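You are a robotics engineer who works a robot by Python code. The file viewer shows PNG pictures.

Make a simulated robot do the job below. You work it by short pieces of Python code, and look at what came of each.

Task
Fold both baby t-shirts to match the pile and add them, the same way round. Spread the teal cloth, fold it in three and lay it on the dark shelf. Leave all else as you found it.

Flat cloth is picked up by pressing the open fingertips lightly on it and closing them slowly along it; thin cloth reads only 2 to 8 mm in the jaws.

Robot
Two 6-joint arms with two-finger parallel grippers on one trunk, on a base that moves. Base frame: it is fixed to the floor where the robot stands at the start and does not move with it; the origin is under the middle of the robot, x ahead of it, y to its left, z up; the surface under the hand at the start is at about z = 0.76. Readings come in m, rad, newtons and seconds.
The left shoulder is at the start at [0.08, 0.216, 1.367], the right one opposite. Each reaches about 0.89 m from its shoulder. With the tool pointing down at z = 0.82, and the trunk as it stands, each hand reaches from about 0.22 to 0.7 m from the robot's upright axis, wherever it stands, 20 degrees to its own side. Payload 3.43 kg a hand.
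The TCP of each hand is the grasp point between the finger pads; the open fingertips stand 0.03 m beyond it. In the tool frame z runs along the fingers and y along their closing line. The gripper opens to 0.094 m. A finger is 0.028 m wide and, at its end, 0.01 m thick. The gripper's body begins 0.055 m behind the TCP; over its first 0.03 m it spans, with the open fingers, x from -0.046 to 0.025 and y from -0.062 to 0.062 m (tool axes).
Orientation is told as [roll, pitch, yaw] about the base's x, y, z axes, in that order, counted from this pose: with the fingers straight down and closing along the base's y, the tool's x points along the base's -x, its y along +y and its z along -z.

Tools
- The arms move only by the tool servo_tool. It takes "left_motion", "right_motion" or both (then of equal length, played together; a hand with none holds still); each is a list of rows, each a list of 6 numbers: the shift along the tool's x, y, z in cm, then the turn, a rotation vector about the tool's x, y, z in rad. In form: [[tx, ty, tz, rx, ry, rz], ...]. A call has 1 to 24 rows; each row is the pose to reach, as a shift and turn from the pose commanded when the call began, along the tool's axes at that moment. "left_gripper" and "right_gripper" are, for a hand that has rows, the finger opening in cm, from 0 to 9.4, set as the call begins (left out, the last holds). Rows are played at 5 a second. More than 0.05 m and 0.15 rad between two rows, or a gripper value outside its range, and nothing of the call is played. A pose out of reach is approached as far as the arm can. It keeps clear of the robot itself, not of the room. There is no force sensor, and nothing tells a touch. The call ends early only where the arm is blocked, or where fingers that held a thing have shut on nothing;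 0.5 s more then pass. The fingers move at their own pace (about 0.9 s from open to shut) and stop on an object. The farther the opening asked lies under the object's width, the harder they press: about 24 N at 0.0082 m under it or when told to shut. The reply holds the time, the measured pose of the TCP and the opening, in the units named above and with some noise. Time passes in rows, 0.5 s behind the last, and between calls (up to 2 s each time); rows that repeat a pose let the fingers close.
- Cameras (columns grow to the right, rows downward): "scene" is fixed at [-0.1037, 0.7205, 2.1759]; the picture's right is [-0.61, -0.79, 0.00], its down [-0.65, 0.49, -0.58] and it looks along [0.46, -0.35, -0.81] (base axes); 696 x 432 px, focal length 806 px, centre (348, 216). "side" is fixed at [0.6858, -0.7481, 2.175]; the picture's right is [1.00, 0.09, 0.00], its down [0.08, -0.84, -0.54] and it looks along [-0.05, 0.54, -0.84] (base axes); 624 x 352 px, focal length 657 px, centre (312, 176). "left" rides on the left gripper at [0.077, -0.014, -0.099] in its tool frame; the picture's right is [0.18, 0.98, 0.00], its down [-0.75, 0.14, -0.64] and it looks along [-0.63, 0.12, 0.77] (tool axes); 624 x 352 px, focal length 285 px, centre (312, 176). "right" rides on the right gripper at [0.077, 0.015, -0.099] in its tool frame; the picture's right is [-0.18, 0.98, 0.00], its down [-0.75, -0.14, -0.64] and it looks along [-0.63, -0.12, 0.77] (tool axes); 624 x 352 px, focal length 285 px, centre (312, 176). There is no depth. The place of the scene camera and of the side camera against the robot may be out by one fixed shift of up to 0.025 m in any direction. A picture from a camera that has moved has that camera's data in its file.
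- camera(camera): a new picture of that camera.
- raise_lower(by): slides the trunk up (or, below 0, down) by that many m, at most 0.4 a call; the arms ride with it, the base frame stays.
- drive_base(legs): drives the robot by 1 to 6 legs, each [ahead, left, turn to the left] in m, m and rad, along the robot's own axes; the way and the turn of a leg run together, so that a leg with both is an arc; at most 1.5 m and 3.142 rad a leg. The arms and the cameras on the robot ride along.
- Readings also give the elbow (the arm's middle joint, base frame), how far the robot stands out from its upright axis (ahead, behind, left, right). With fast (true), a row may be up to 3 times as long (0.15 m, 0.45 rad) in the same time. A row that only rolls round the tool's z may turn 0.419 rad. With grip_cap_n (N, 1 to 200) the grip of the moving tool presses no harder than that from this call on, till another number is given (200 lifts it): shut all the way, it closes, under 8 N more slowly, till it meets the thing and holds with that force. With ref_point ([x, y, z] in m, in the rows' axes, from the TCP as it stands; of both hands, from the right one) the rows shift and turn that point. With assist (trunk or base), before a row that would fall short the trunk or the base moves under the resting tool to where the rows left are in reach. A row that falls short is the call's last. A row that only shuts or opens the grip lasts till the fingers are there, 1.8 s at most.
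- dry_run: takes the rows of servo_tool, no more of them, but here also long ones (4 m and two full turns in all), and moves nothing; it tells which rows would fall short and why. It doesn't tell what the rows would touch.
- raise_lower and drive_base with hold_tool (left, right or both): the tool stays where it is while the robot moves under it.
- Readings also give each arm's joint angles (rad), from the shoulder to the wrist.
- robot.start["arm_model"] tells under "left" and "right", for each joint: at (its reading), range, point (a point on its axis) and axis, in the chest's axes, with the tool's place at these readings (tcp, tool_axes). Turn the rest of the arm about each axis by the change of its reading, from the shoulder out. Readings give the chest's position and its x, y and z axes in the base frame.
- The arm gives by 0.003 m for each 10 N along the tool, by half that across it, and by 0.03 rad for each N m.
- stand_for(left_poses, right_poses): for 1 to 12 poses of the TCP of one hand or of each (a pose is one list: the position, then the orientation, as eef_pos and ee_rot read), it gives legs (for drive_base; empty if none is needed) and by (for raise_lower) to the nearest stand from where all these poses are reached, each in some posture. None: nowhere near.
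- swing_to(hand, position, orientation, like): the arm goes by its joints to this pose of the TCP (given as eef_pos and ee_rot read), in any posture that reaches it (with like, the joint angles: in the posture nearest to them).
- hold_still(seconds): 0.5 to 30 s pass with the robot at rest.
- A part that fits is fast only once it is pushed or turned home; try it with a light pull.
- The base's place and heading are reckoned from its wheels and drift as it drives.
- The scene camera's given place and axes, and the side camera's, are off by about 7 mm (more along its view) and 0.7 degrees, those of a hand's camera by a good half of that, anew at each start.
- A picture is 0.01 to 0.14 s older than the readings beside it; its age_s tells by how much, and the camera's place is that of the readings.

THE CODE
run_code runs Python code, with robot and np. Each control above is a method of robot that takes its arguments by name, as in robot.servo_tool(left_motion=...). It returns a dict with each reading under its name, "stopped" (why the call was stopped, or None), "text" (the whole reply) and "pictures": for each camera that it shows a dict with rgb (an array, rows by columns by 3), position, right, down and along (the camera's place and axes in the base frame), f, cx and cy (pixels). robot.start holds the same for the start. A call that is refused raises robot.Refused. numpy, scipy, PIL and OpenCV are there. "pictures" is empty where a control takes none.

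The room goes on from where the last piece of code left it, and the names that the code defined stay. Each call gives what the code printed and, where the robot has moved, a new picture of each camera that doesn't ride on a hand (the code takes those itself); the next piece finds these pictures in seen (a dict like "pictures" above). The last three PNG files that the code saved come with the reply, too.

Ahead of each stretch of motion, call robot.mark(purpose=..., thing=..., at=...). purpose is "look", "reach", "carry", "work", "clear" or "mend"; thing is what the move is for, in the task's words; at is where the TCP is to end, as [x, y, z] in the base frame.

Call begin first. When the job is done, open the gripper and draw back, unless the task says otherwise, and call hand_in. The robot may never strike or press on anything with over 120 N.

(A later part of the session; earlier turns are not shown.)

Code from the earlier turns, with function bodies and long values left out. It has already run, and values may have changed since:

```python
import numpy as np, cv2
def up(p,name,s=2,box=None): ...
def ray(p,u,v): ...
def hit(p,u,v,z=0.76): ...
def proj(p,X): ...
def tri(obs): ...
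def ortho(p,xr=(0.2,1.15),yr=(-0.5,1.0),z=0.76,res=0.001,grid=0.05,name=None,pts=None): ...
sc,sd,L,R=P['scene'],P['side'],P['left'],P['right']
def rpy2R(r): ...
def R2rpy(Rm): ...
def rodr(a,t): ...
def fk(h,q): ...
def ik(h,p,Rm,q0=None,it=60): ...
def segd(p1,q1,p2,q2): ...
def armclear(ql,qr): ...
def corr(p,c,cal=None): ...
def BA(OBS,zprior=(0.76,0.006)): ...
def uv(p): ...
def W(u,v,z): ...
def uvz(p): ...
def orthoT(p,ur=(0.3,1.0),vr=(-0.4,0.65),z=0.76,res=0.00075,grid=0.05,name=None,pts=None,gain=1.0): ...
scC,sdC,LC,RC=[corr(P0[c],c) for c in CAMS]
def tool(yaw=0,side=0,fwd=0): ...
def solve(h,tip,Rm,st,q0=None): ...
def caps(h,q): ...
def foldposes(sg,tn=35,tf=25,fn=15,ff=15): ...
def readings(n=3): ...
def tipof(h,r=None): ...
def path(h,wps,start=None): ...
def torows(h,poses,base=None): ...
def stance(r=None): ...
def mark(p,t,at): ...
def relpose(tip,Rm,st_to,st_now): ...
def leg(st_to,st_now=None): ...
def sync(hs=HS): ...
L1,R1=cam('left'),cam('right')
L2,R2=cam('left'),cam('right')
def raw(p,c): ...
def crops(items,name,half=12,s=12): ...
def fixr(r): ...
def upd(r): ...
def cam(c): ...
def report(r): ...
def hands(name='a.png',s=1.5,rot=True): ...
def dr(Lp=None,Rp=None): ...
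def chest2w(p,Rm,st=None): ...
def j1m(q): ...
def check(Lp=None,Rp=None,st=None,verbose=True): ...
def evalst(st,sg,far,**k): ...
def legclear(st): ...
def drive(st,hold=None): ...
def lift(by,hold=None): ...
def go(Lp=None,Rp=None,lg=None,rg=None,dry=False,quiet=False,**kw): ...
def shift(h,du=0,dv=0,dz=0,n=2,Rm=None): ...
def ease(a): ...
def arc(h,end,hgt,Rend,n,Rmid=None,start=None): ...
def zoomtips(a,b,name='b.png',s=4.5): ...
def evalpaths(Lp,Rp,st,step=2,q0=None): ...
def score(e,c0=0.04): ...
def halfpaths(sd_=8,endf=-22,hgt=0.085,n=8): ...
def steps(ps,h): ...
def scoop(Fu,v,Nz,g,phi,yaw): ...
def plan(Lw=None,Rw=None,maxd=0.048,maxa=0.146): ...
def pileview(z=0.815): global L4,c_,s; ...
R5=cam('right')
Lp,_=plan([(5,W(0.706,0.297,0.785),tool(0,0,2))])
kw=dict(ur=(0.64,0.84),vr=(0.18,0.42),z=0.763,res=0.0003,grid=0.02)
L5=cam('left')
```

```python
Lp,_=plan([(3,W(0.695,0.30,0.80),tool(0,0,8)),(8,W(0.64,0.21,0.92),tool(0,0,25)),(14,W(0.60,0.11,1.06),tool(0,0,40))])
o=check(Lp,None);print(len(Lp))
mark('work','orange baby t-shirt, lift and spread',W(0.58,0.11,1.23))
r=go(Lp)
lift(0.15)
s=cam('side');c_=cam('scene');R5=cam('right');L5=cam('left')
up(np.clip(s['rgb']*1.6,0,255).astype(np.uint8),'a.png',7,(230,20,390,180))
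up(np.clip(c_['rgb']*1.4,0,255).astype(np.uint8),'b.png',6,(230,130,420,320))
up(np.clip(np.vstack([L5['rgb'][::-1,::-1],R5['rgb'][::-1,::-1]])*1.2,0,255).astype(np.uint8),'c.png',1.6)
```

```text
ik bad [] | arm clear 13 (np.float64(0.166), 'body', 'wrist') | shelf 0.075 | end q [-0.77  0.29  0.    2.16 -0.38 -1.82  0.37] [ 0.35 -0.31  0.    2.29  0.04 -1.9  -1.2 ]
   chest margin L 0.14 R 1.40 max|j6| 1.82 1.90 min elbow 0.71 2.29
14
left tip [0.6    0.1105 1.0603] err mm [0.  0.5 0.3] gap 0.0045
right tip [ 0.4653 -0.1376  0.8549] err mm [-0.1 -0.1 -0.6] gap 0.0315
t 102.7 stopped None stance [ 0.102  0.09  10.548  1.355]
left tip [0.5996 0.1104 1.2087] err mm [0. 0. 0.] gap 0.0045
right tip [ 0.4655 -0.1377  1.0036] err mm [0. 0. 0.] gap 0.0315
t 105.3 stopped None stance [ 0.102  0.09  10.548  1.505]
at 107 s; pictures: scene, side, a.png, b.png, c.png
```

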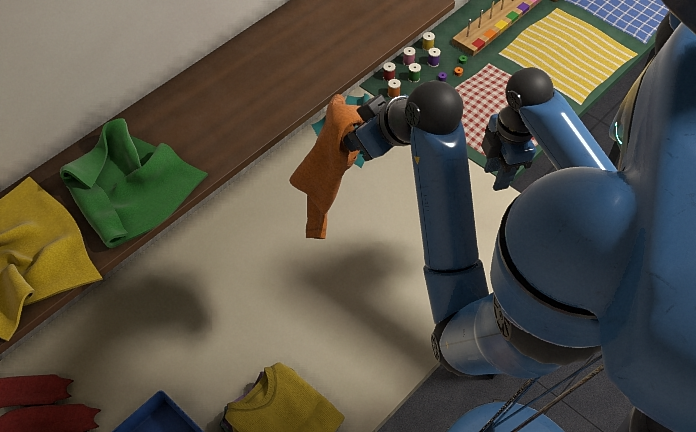

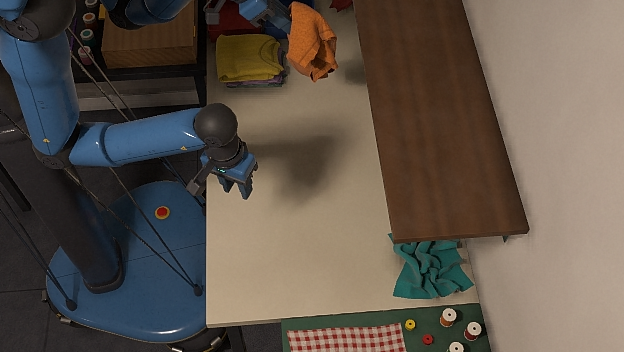

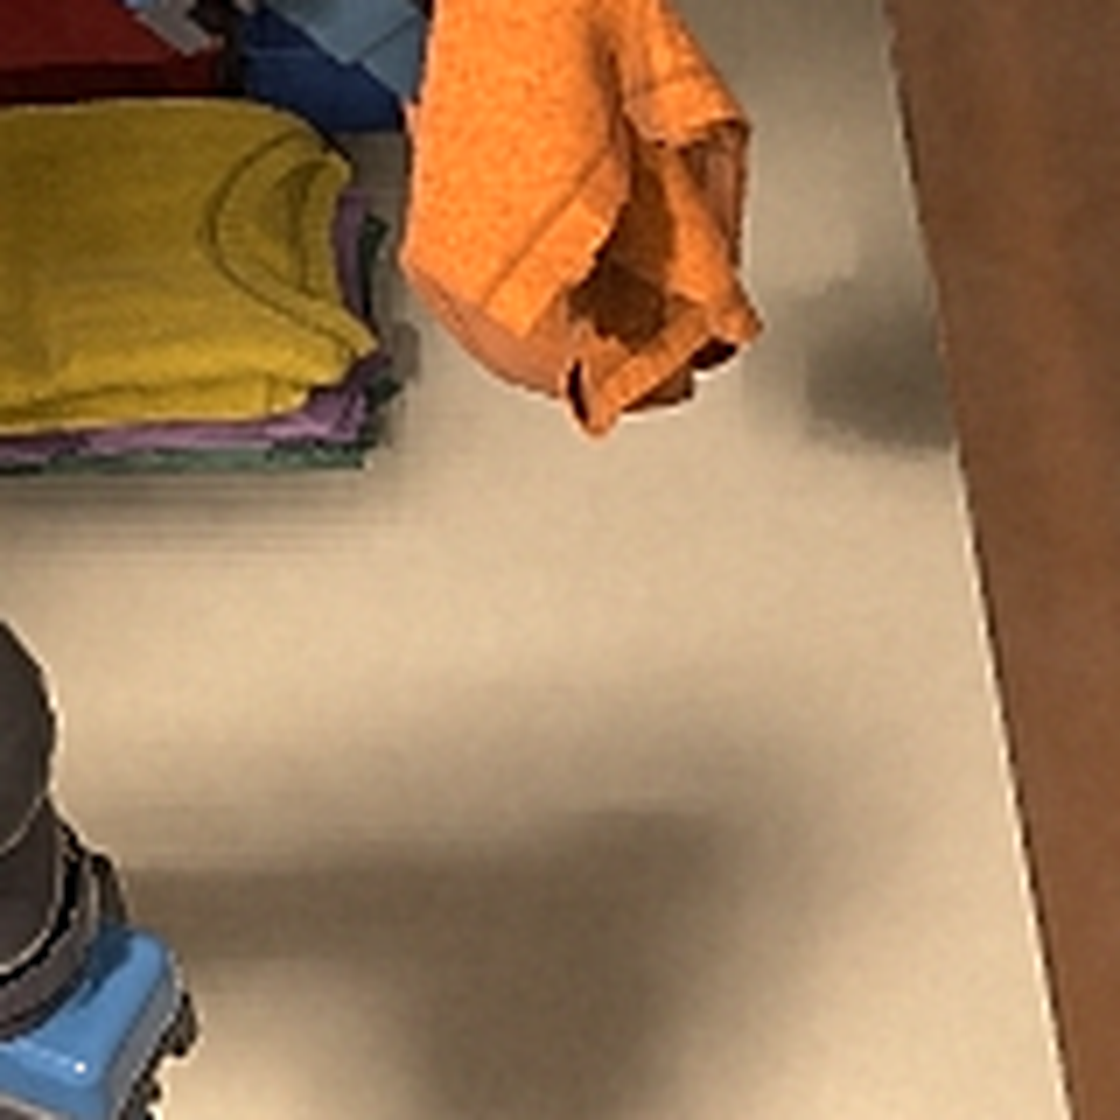

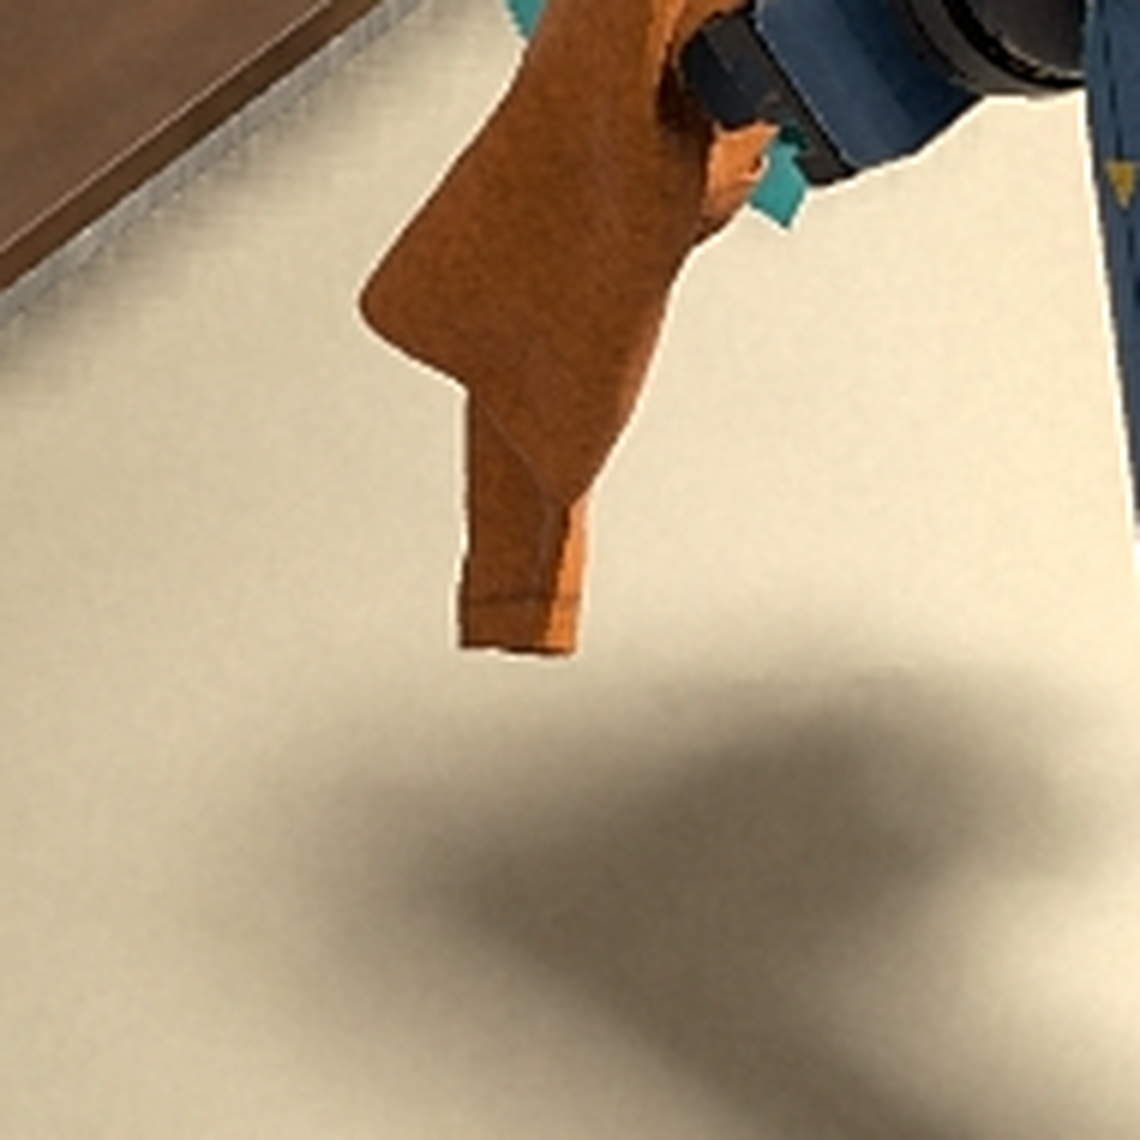

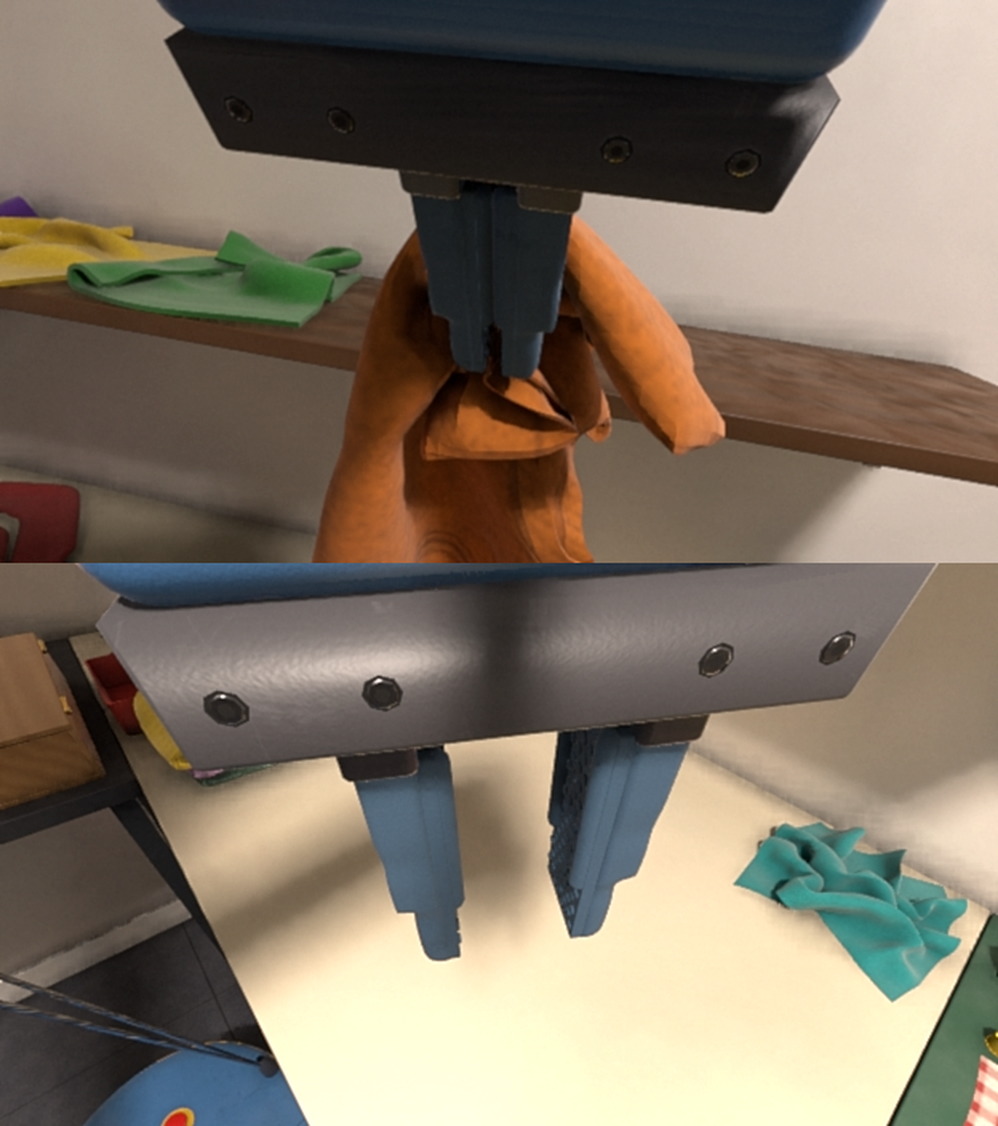

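```python
up(np.clip(s['rgb']*1.2,0,255).astype(np.uint8),'a.png',11,(245,0,355,95))
up(np.clip(c_['rgb']*1.5,0,255).astype(np.uint8),'b.png',7,(270,80,420,250))
up(np.clip(L5['rgb'][::-1,::-1]*1.6,0,255).astype(np.uint8),'c.png',5,(180,120,470,352))
```

```text
at 107 s; pictures: a.png, b.png, c.png
```

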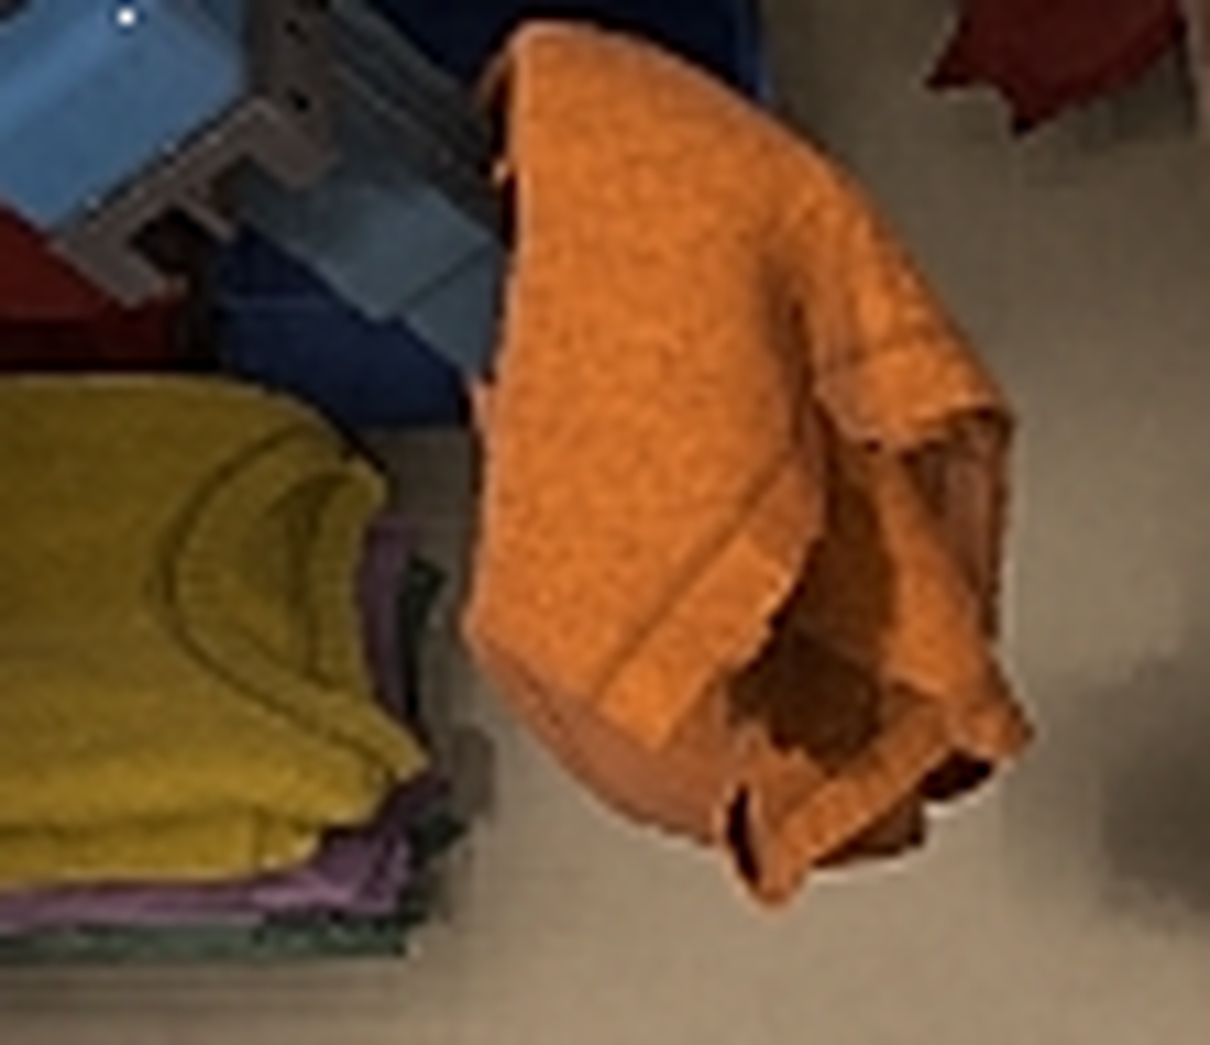

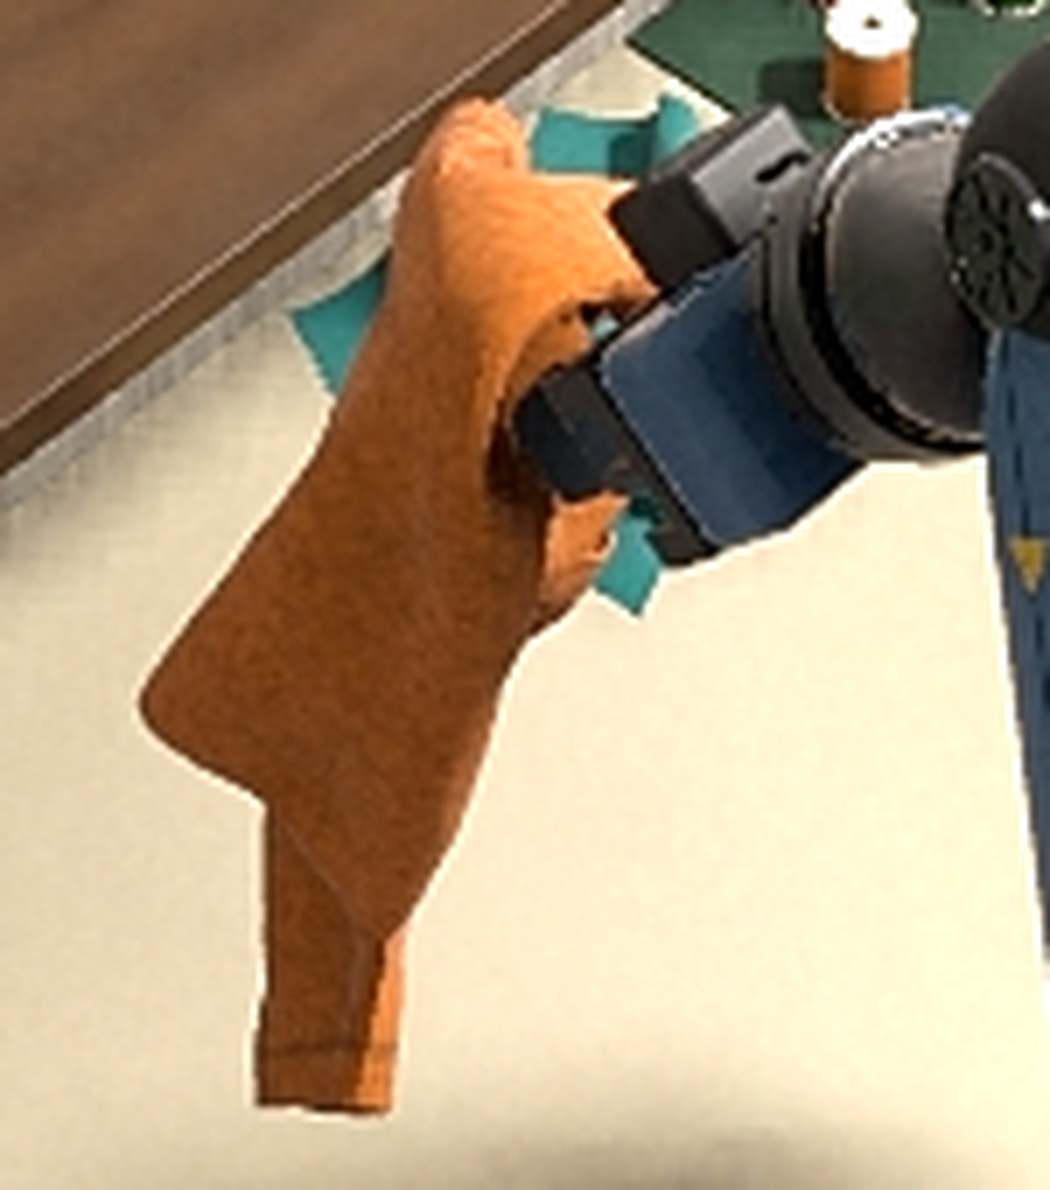

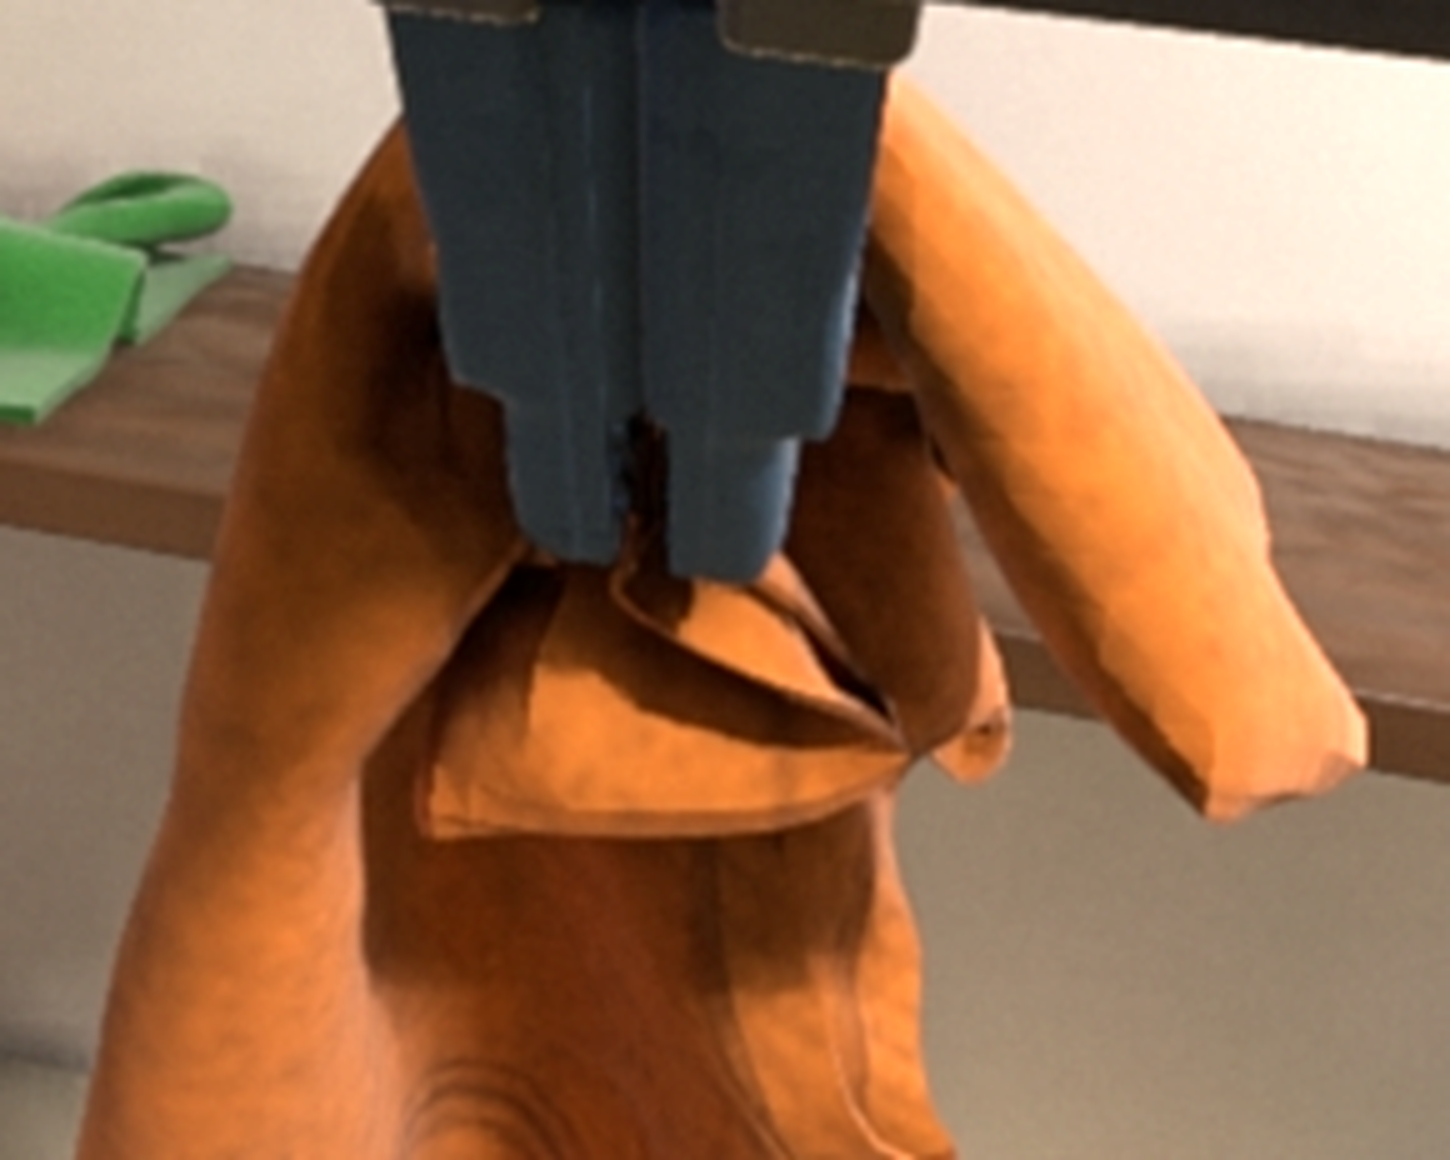

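```python
for nm,ob in {'botSleeve':[(s,245+880/11,858/11),(c_,270+330/7,80+1108/7)],'hemCorner':[(s,245+1008/11,420/11),(c_,270+480/7,80+100/7)]}.items():
    X,r_=tri(ob);print(nm,uvz(X),r_)
acc=np.mean([cam('left')['rgb'].astype(float) for _ in range(4)],0)[::-1,::-1]
g=acc[255:352,250:400,0];g=g/cv2.GaussianBlur(g,(0,0),5)
up(np.clip((g-1)*600+128,0,255).astype(np.uint8),'a.png',9)
acc=np.mean([cam('side')['rgb'].astype(float) for _ in range(4)],0)
up(np.clip(255*(acc/255*1.3)**0.7,0,255).astype(np.uint8),'b.png',18,(280,30,350,90))
```

```text
botSleeve [0.6557 0.1634 0.9714] [0.0211 0.0211]
hemCorner [0.6803 0.0526 1.229 ] [0.002 0.002]
at 113 s; pictures: a.png, b.png
```

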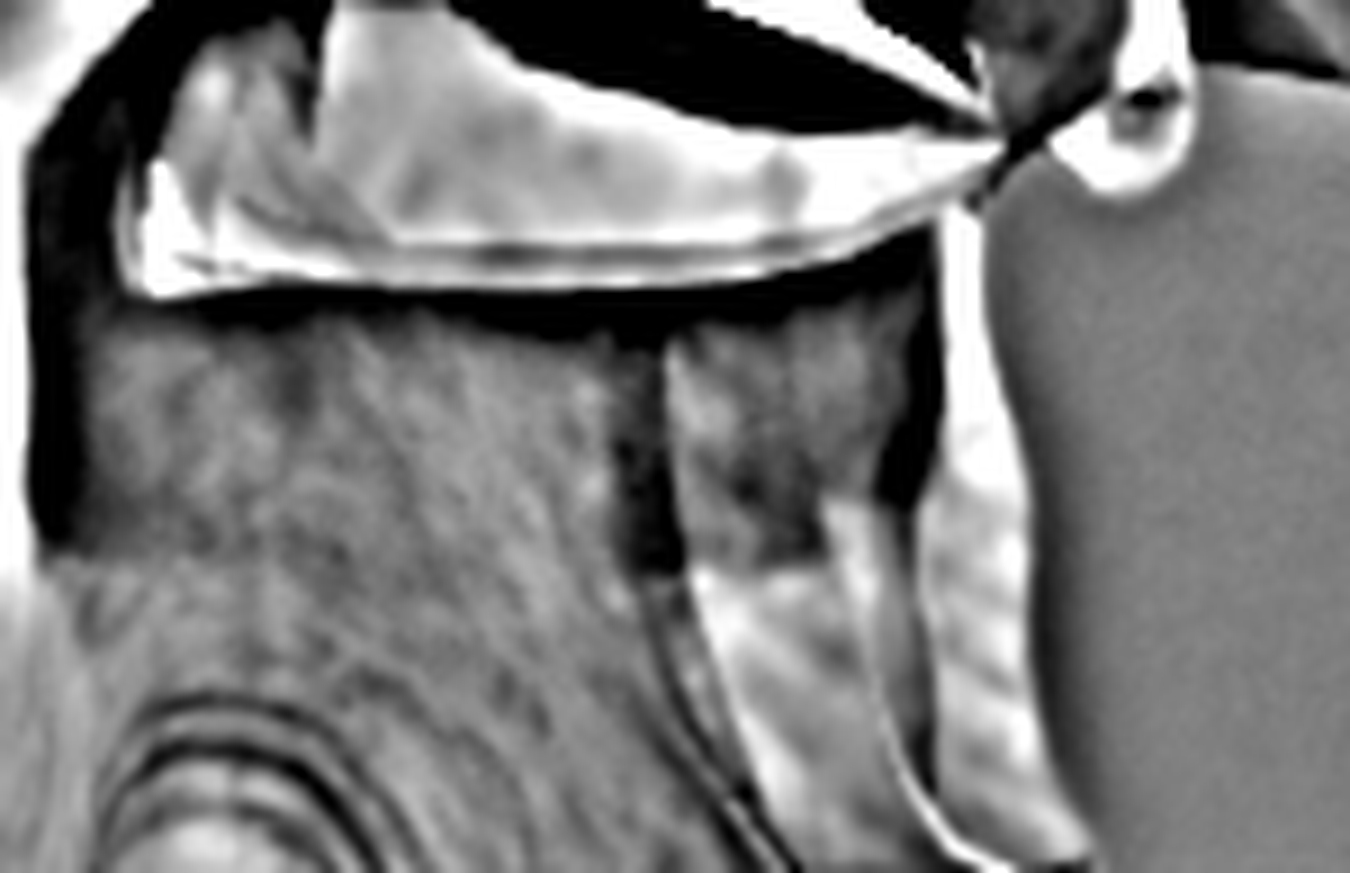

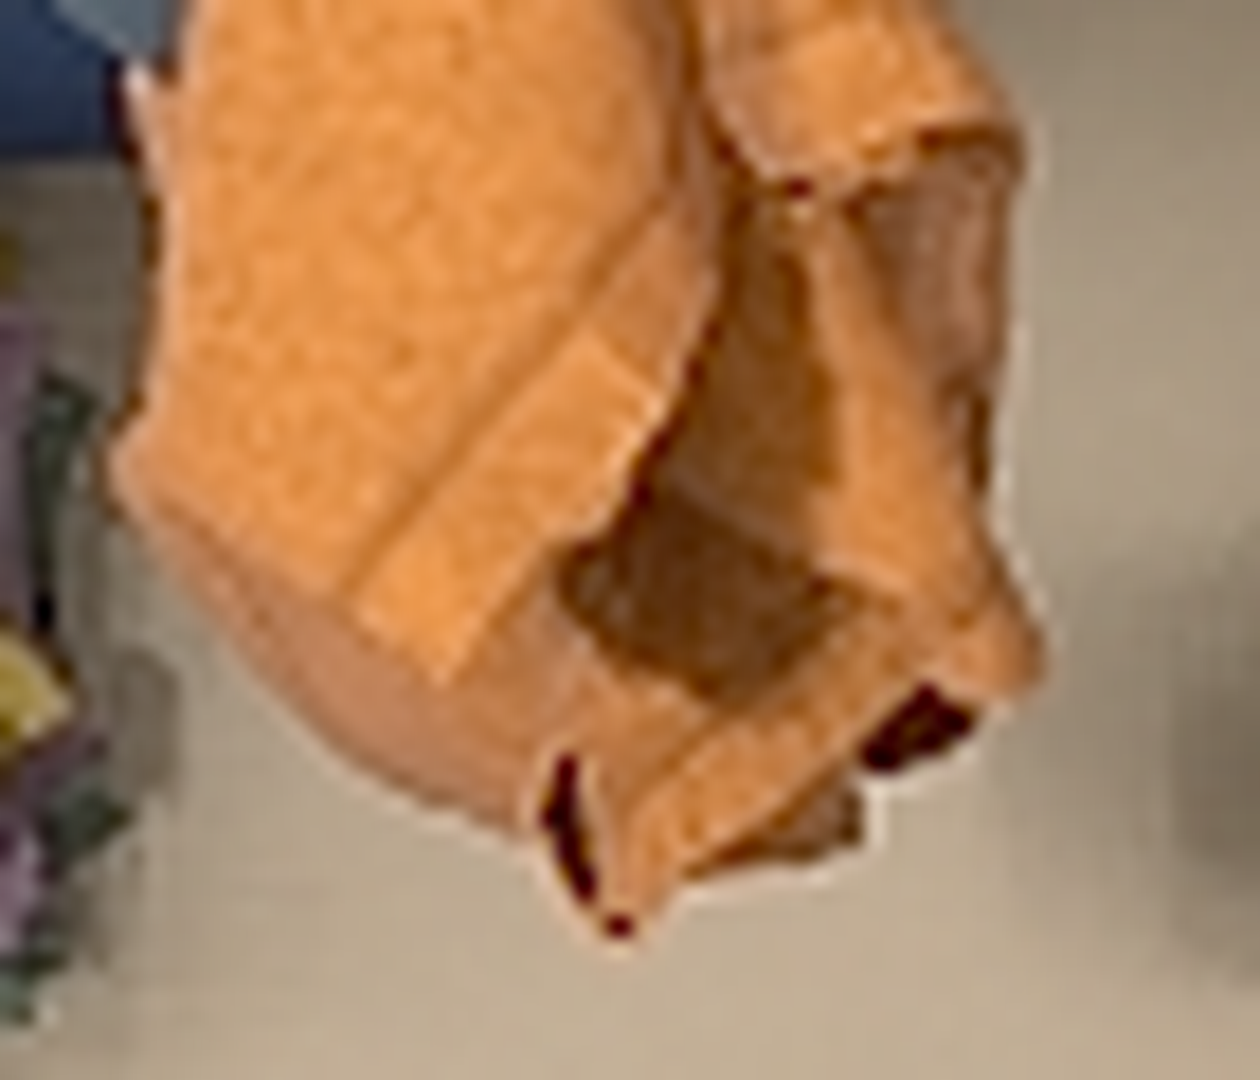

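```python
d=ray(c_,270+330/7,80+1108/7)
for z in [0.85,0.88,0.91,0.94,0.97]: print(uvz(hit(c_,270+330/7,80+1108/7,z)))
Lp,_=plan([(12,W(0.585,0.24,1.20),tool(90,0,28))])
o=check(Lp,None);print(len(Lp))
st=(*stance()[:3],1.375)
a=(W(0.585,0.24,1.07),tool(90,0,28))
D=path('left',[(4,W(0.585,0.16,1.01),tool(90,0,24)),(9,W(0.585,0.05,0.89),tool(90,4,18)),(14,W(0.585,-0.05,0.785),tool(90,10,10))],start=a)
o=check(D,None,st)
```

```text
[0.6938 0.1039 0.85  ]
[0.6788 0.118  0.88  ]
[0.6639 0.1321 0.91  ]
[0.6489 0.1461 0.94  ]
[0.6339 0.1602 0.97  ]
ik bad [(11, np.float64(0.006)), (12, np.float64(0.011)), (13, np.float64(0.015)), (14, np.float64(0.018)), (15, np.float64(0.02)), (16, np.float64(0.021))] | arm clear 0 (np.float64(0.168), 'body', 'wrist') | shelf 0.148 | end q [-0.41  0.27  0.    2.27 -0.12 -2.01  1.71] [ 0.35 -0.31  0.    2.28  0.04 -1.9  -1.2 ]
   chest margin L 0.14 R 1.40 max|j6| 2.01 1.90 min elbow 2.16 2.29
17
ik bad [(0, np.float64(0.016)), (1, np.float64(0.004))] | arm clear 11 (np.float64(0.047), 'cam', 'body') | shelf 0.133 | end q [-0.86  0.49  0.    1.    0.03 -1.25  2.26] [ 0.35 -0.31  0.    2.28  0.04 -1.9  -1.2 ]
   chest margin L -0.01 R 1.40 max|j6| 2.01 1.90 min elbow 1.00 2.29
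at 113 s; pictures: none, as the robot has not moved
```

```python
Lp,Rp=plan([(12,W(0.585,0.235,1.20),tool(90,0,38))],[(12,W(0.52,-0.22,0.99),tool(90,0,5))])
o=check(Lp,Rp);print(len(Lp))
r=go(Lp,Rp,rg=4.2)
lift(-0.12)
def look(box_s=(200,20,400,220),box_c=(180,130,460,400),ss=6,sc_=4.5):
    global s,c_,L5,R5
    s=cam('side');c_=cam('scene');R5=cam('right');L5=cam('left')
    up(np.clip(s['rgb']*1.4,0,255).astype(np.uint8),'a.png',ss,box_s)
    up(np.clip(c_['rgb']*1.3,0,255).astype(np.uint8),'b.png',sc_,box_c)
    up(np.clip(np.vstack([L5['rgb'][::-1,::-1]*1.3,R5['rgb'][::-1,::-1]]),0,255).astype(np.uint8),'c.png',1.6)
look((220,0,380,140),(180,150,400,370),8,5)
```

```text
ik bad [] | arm clear 0 (np.float64(0.168), 'body', 'wrist') | shelf 0.148 | end q [-0.45  0.15  0.    2.35 -0.17 -1.85  1.73] [ 0.57 -0.12  0.    2.07  0.03 -1.87 -1.94]
   chest margin L 0.14 R 1.40 max|j6| 1.85 1.90 min elbow 2.16 2.07
16
left tip [0.5848 0.2348 1.2013] err mm [-0.2 -0.2  1.3] gap 0.004
right tip [ 0.5201 -0.2197  0.9905] err mm [0.1 0.3 0.5] gap 0.0415
t 119.7 stopped None stance [ 0.102  0.09  10.543  1.505]
left tip [0.5857 0.2352 1.0823] err mm [0. 0. 0.] gap 0.004
right tip [ 0.5198 -0.2198  0.8713] err mm [0. 0. 0.] gap 0.0415
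t 122.0 stopped None stance [ 0.102  0.09  10.543  1.385]
at 124 s; pictures: scene, side, a.png, b.png, c.png
```

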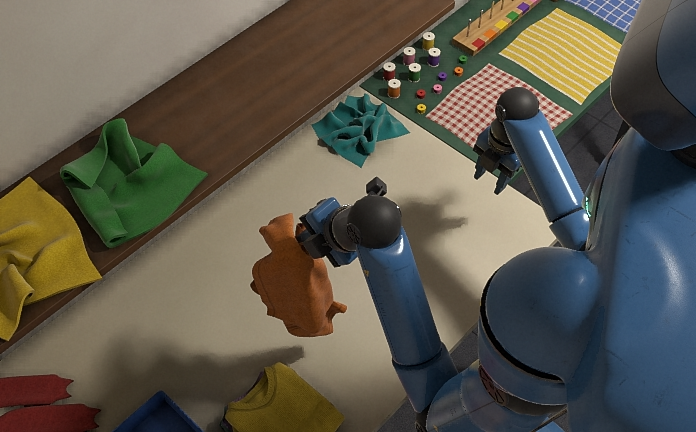

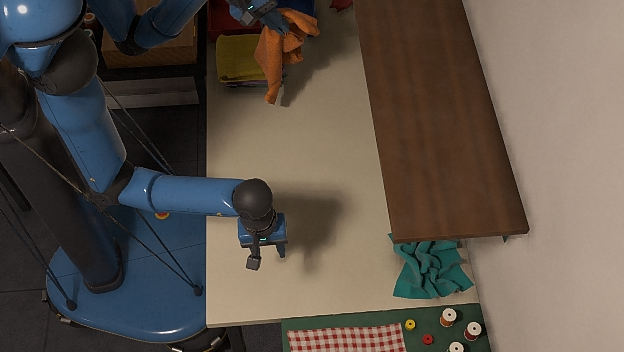

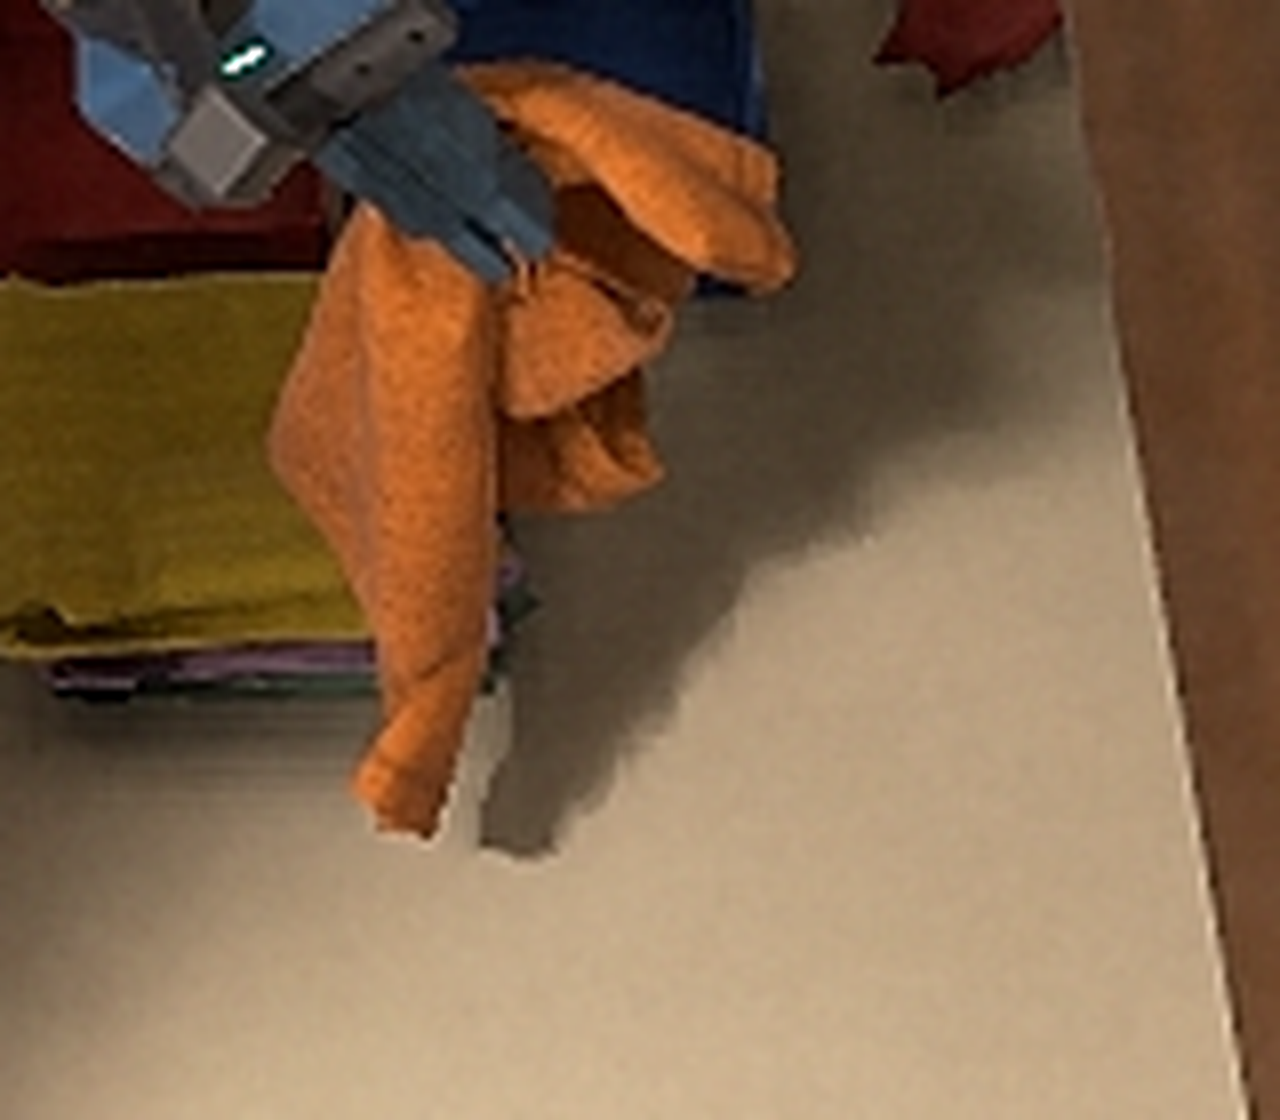

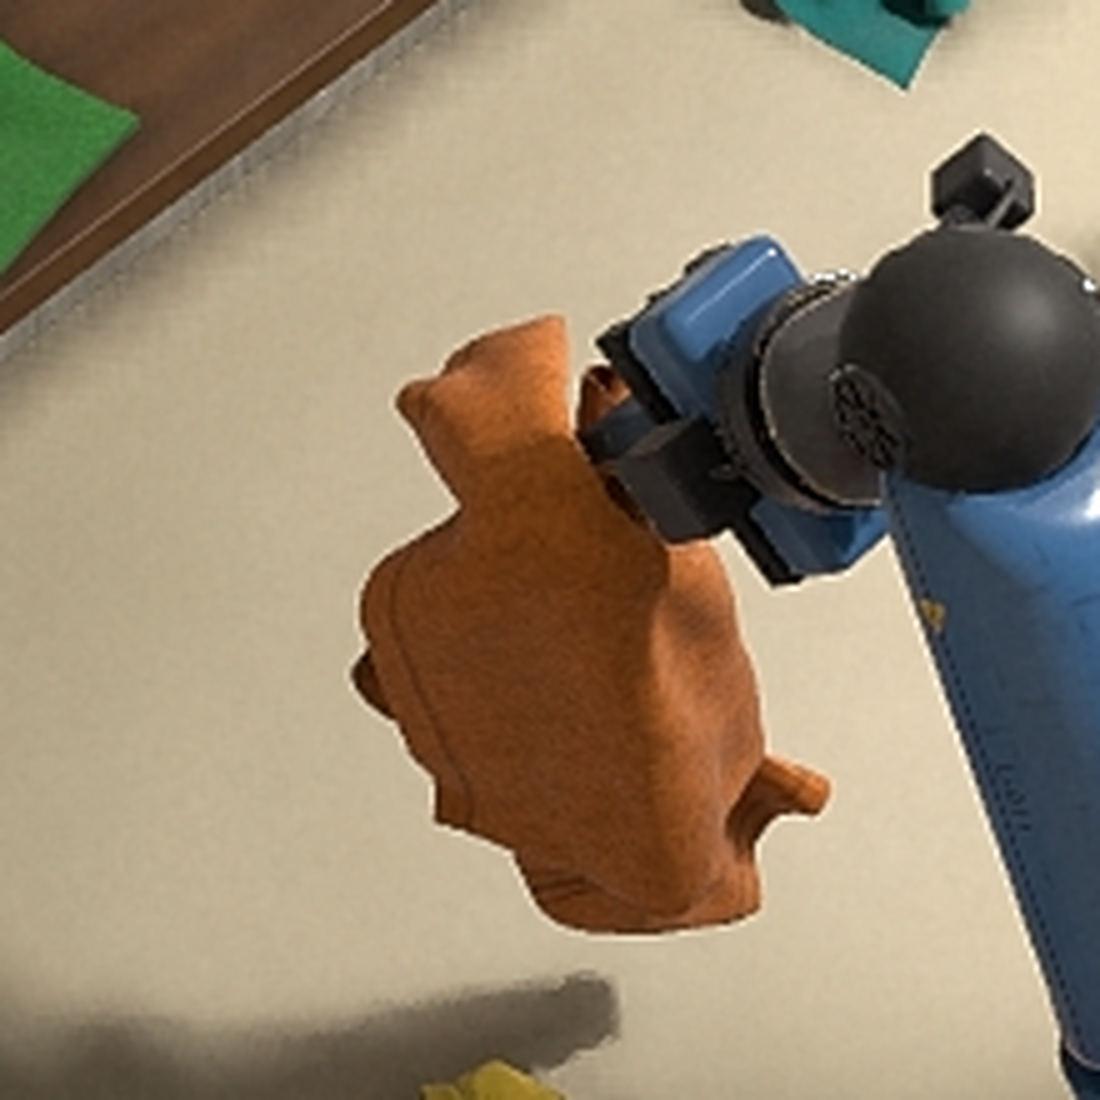

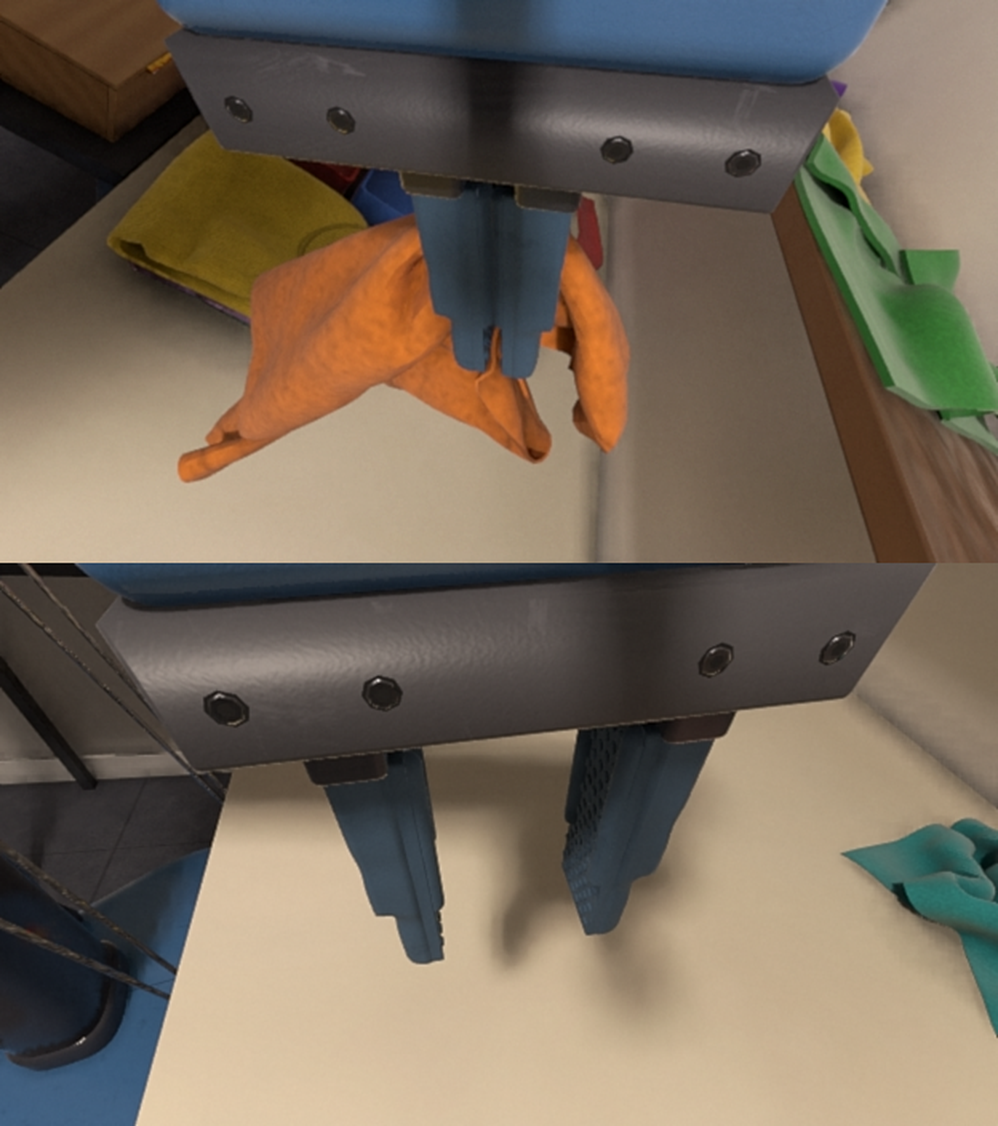

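```python
X,r_=tri([(s,220+408/8,832/8),(c_,180+826/5,150+797/5),(L5,624-182/1.6,352-470/1.6)]);print(uvz(X),r_)
X,r_=tri([(s,220+660/8,478/8),(c_,180+355/5,150+680/5)]);print('collar?',uvz(X),r_)
X,r_=tri([(s,220+270/8,440/8),(c_,180+690/5,150+912/5)]);print('bulge',uvz(X),r_)
```

```text
[0.5353 0.1967 0.8668] [0.0079 0.0051 0.0103]
collar? [0.6484 0.2919 0.9261] [0.021 0.021]
bulge [0.5084 0.2879 0.9453] [0.0005 0.0005]
at 124 s; pictures: none, as the robot has not moved
```

```python
Lp,_=plan([(5,W(0.60,0.225,0.985),tool(90,0,28)),(9,W(0.61,0.13,0.925),tool(90,0,20)),(13,W(0.615,0.04,0.85),tool(90,4,12)),(17,W(0.615,-0.03,0.785),tool(90,8,8))])
o=check(Lp,None);print(len(Lp))
mark('work','orange baby t-shirt, lay it out',W(0.615,-0.03,0.815))
r=go(Lp)
look((220,70,380,240),(230,150,470,350),7,5)
```

```text
ik bad [] | arm clear 16 (np.float64(0.088), 'cam', 'body') | shelf 0.118 | end q [-0.8   0.6   0.    0.8   0.03 -1.2   2.19] [ 0.57 -0.12  0.    2.08  0.04 -1.87 -1.94]
   chest margin L 0.03 R 1.61 max|j6| 1.85 1.87 min elbow 0.80 2.08
17
left tip [ 0.6149 -0.0313  0.7854] err mm [-0.1 -1.3  0.4] gap 0.0037
right tip [ 0.5199 -0.2198  0.871 ] err mm [ 0.1 -0.  -0.3] gap 0.0415
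t 128.7 stopped None stance [ 0.102  0.09  10.548  1.385]
at 129 s; pictures: scene, side, a.png, b.png, c.png
```

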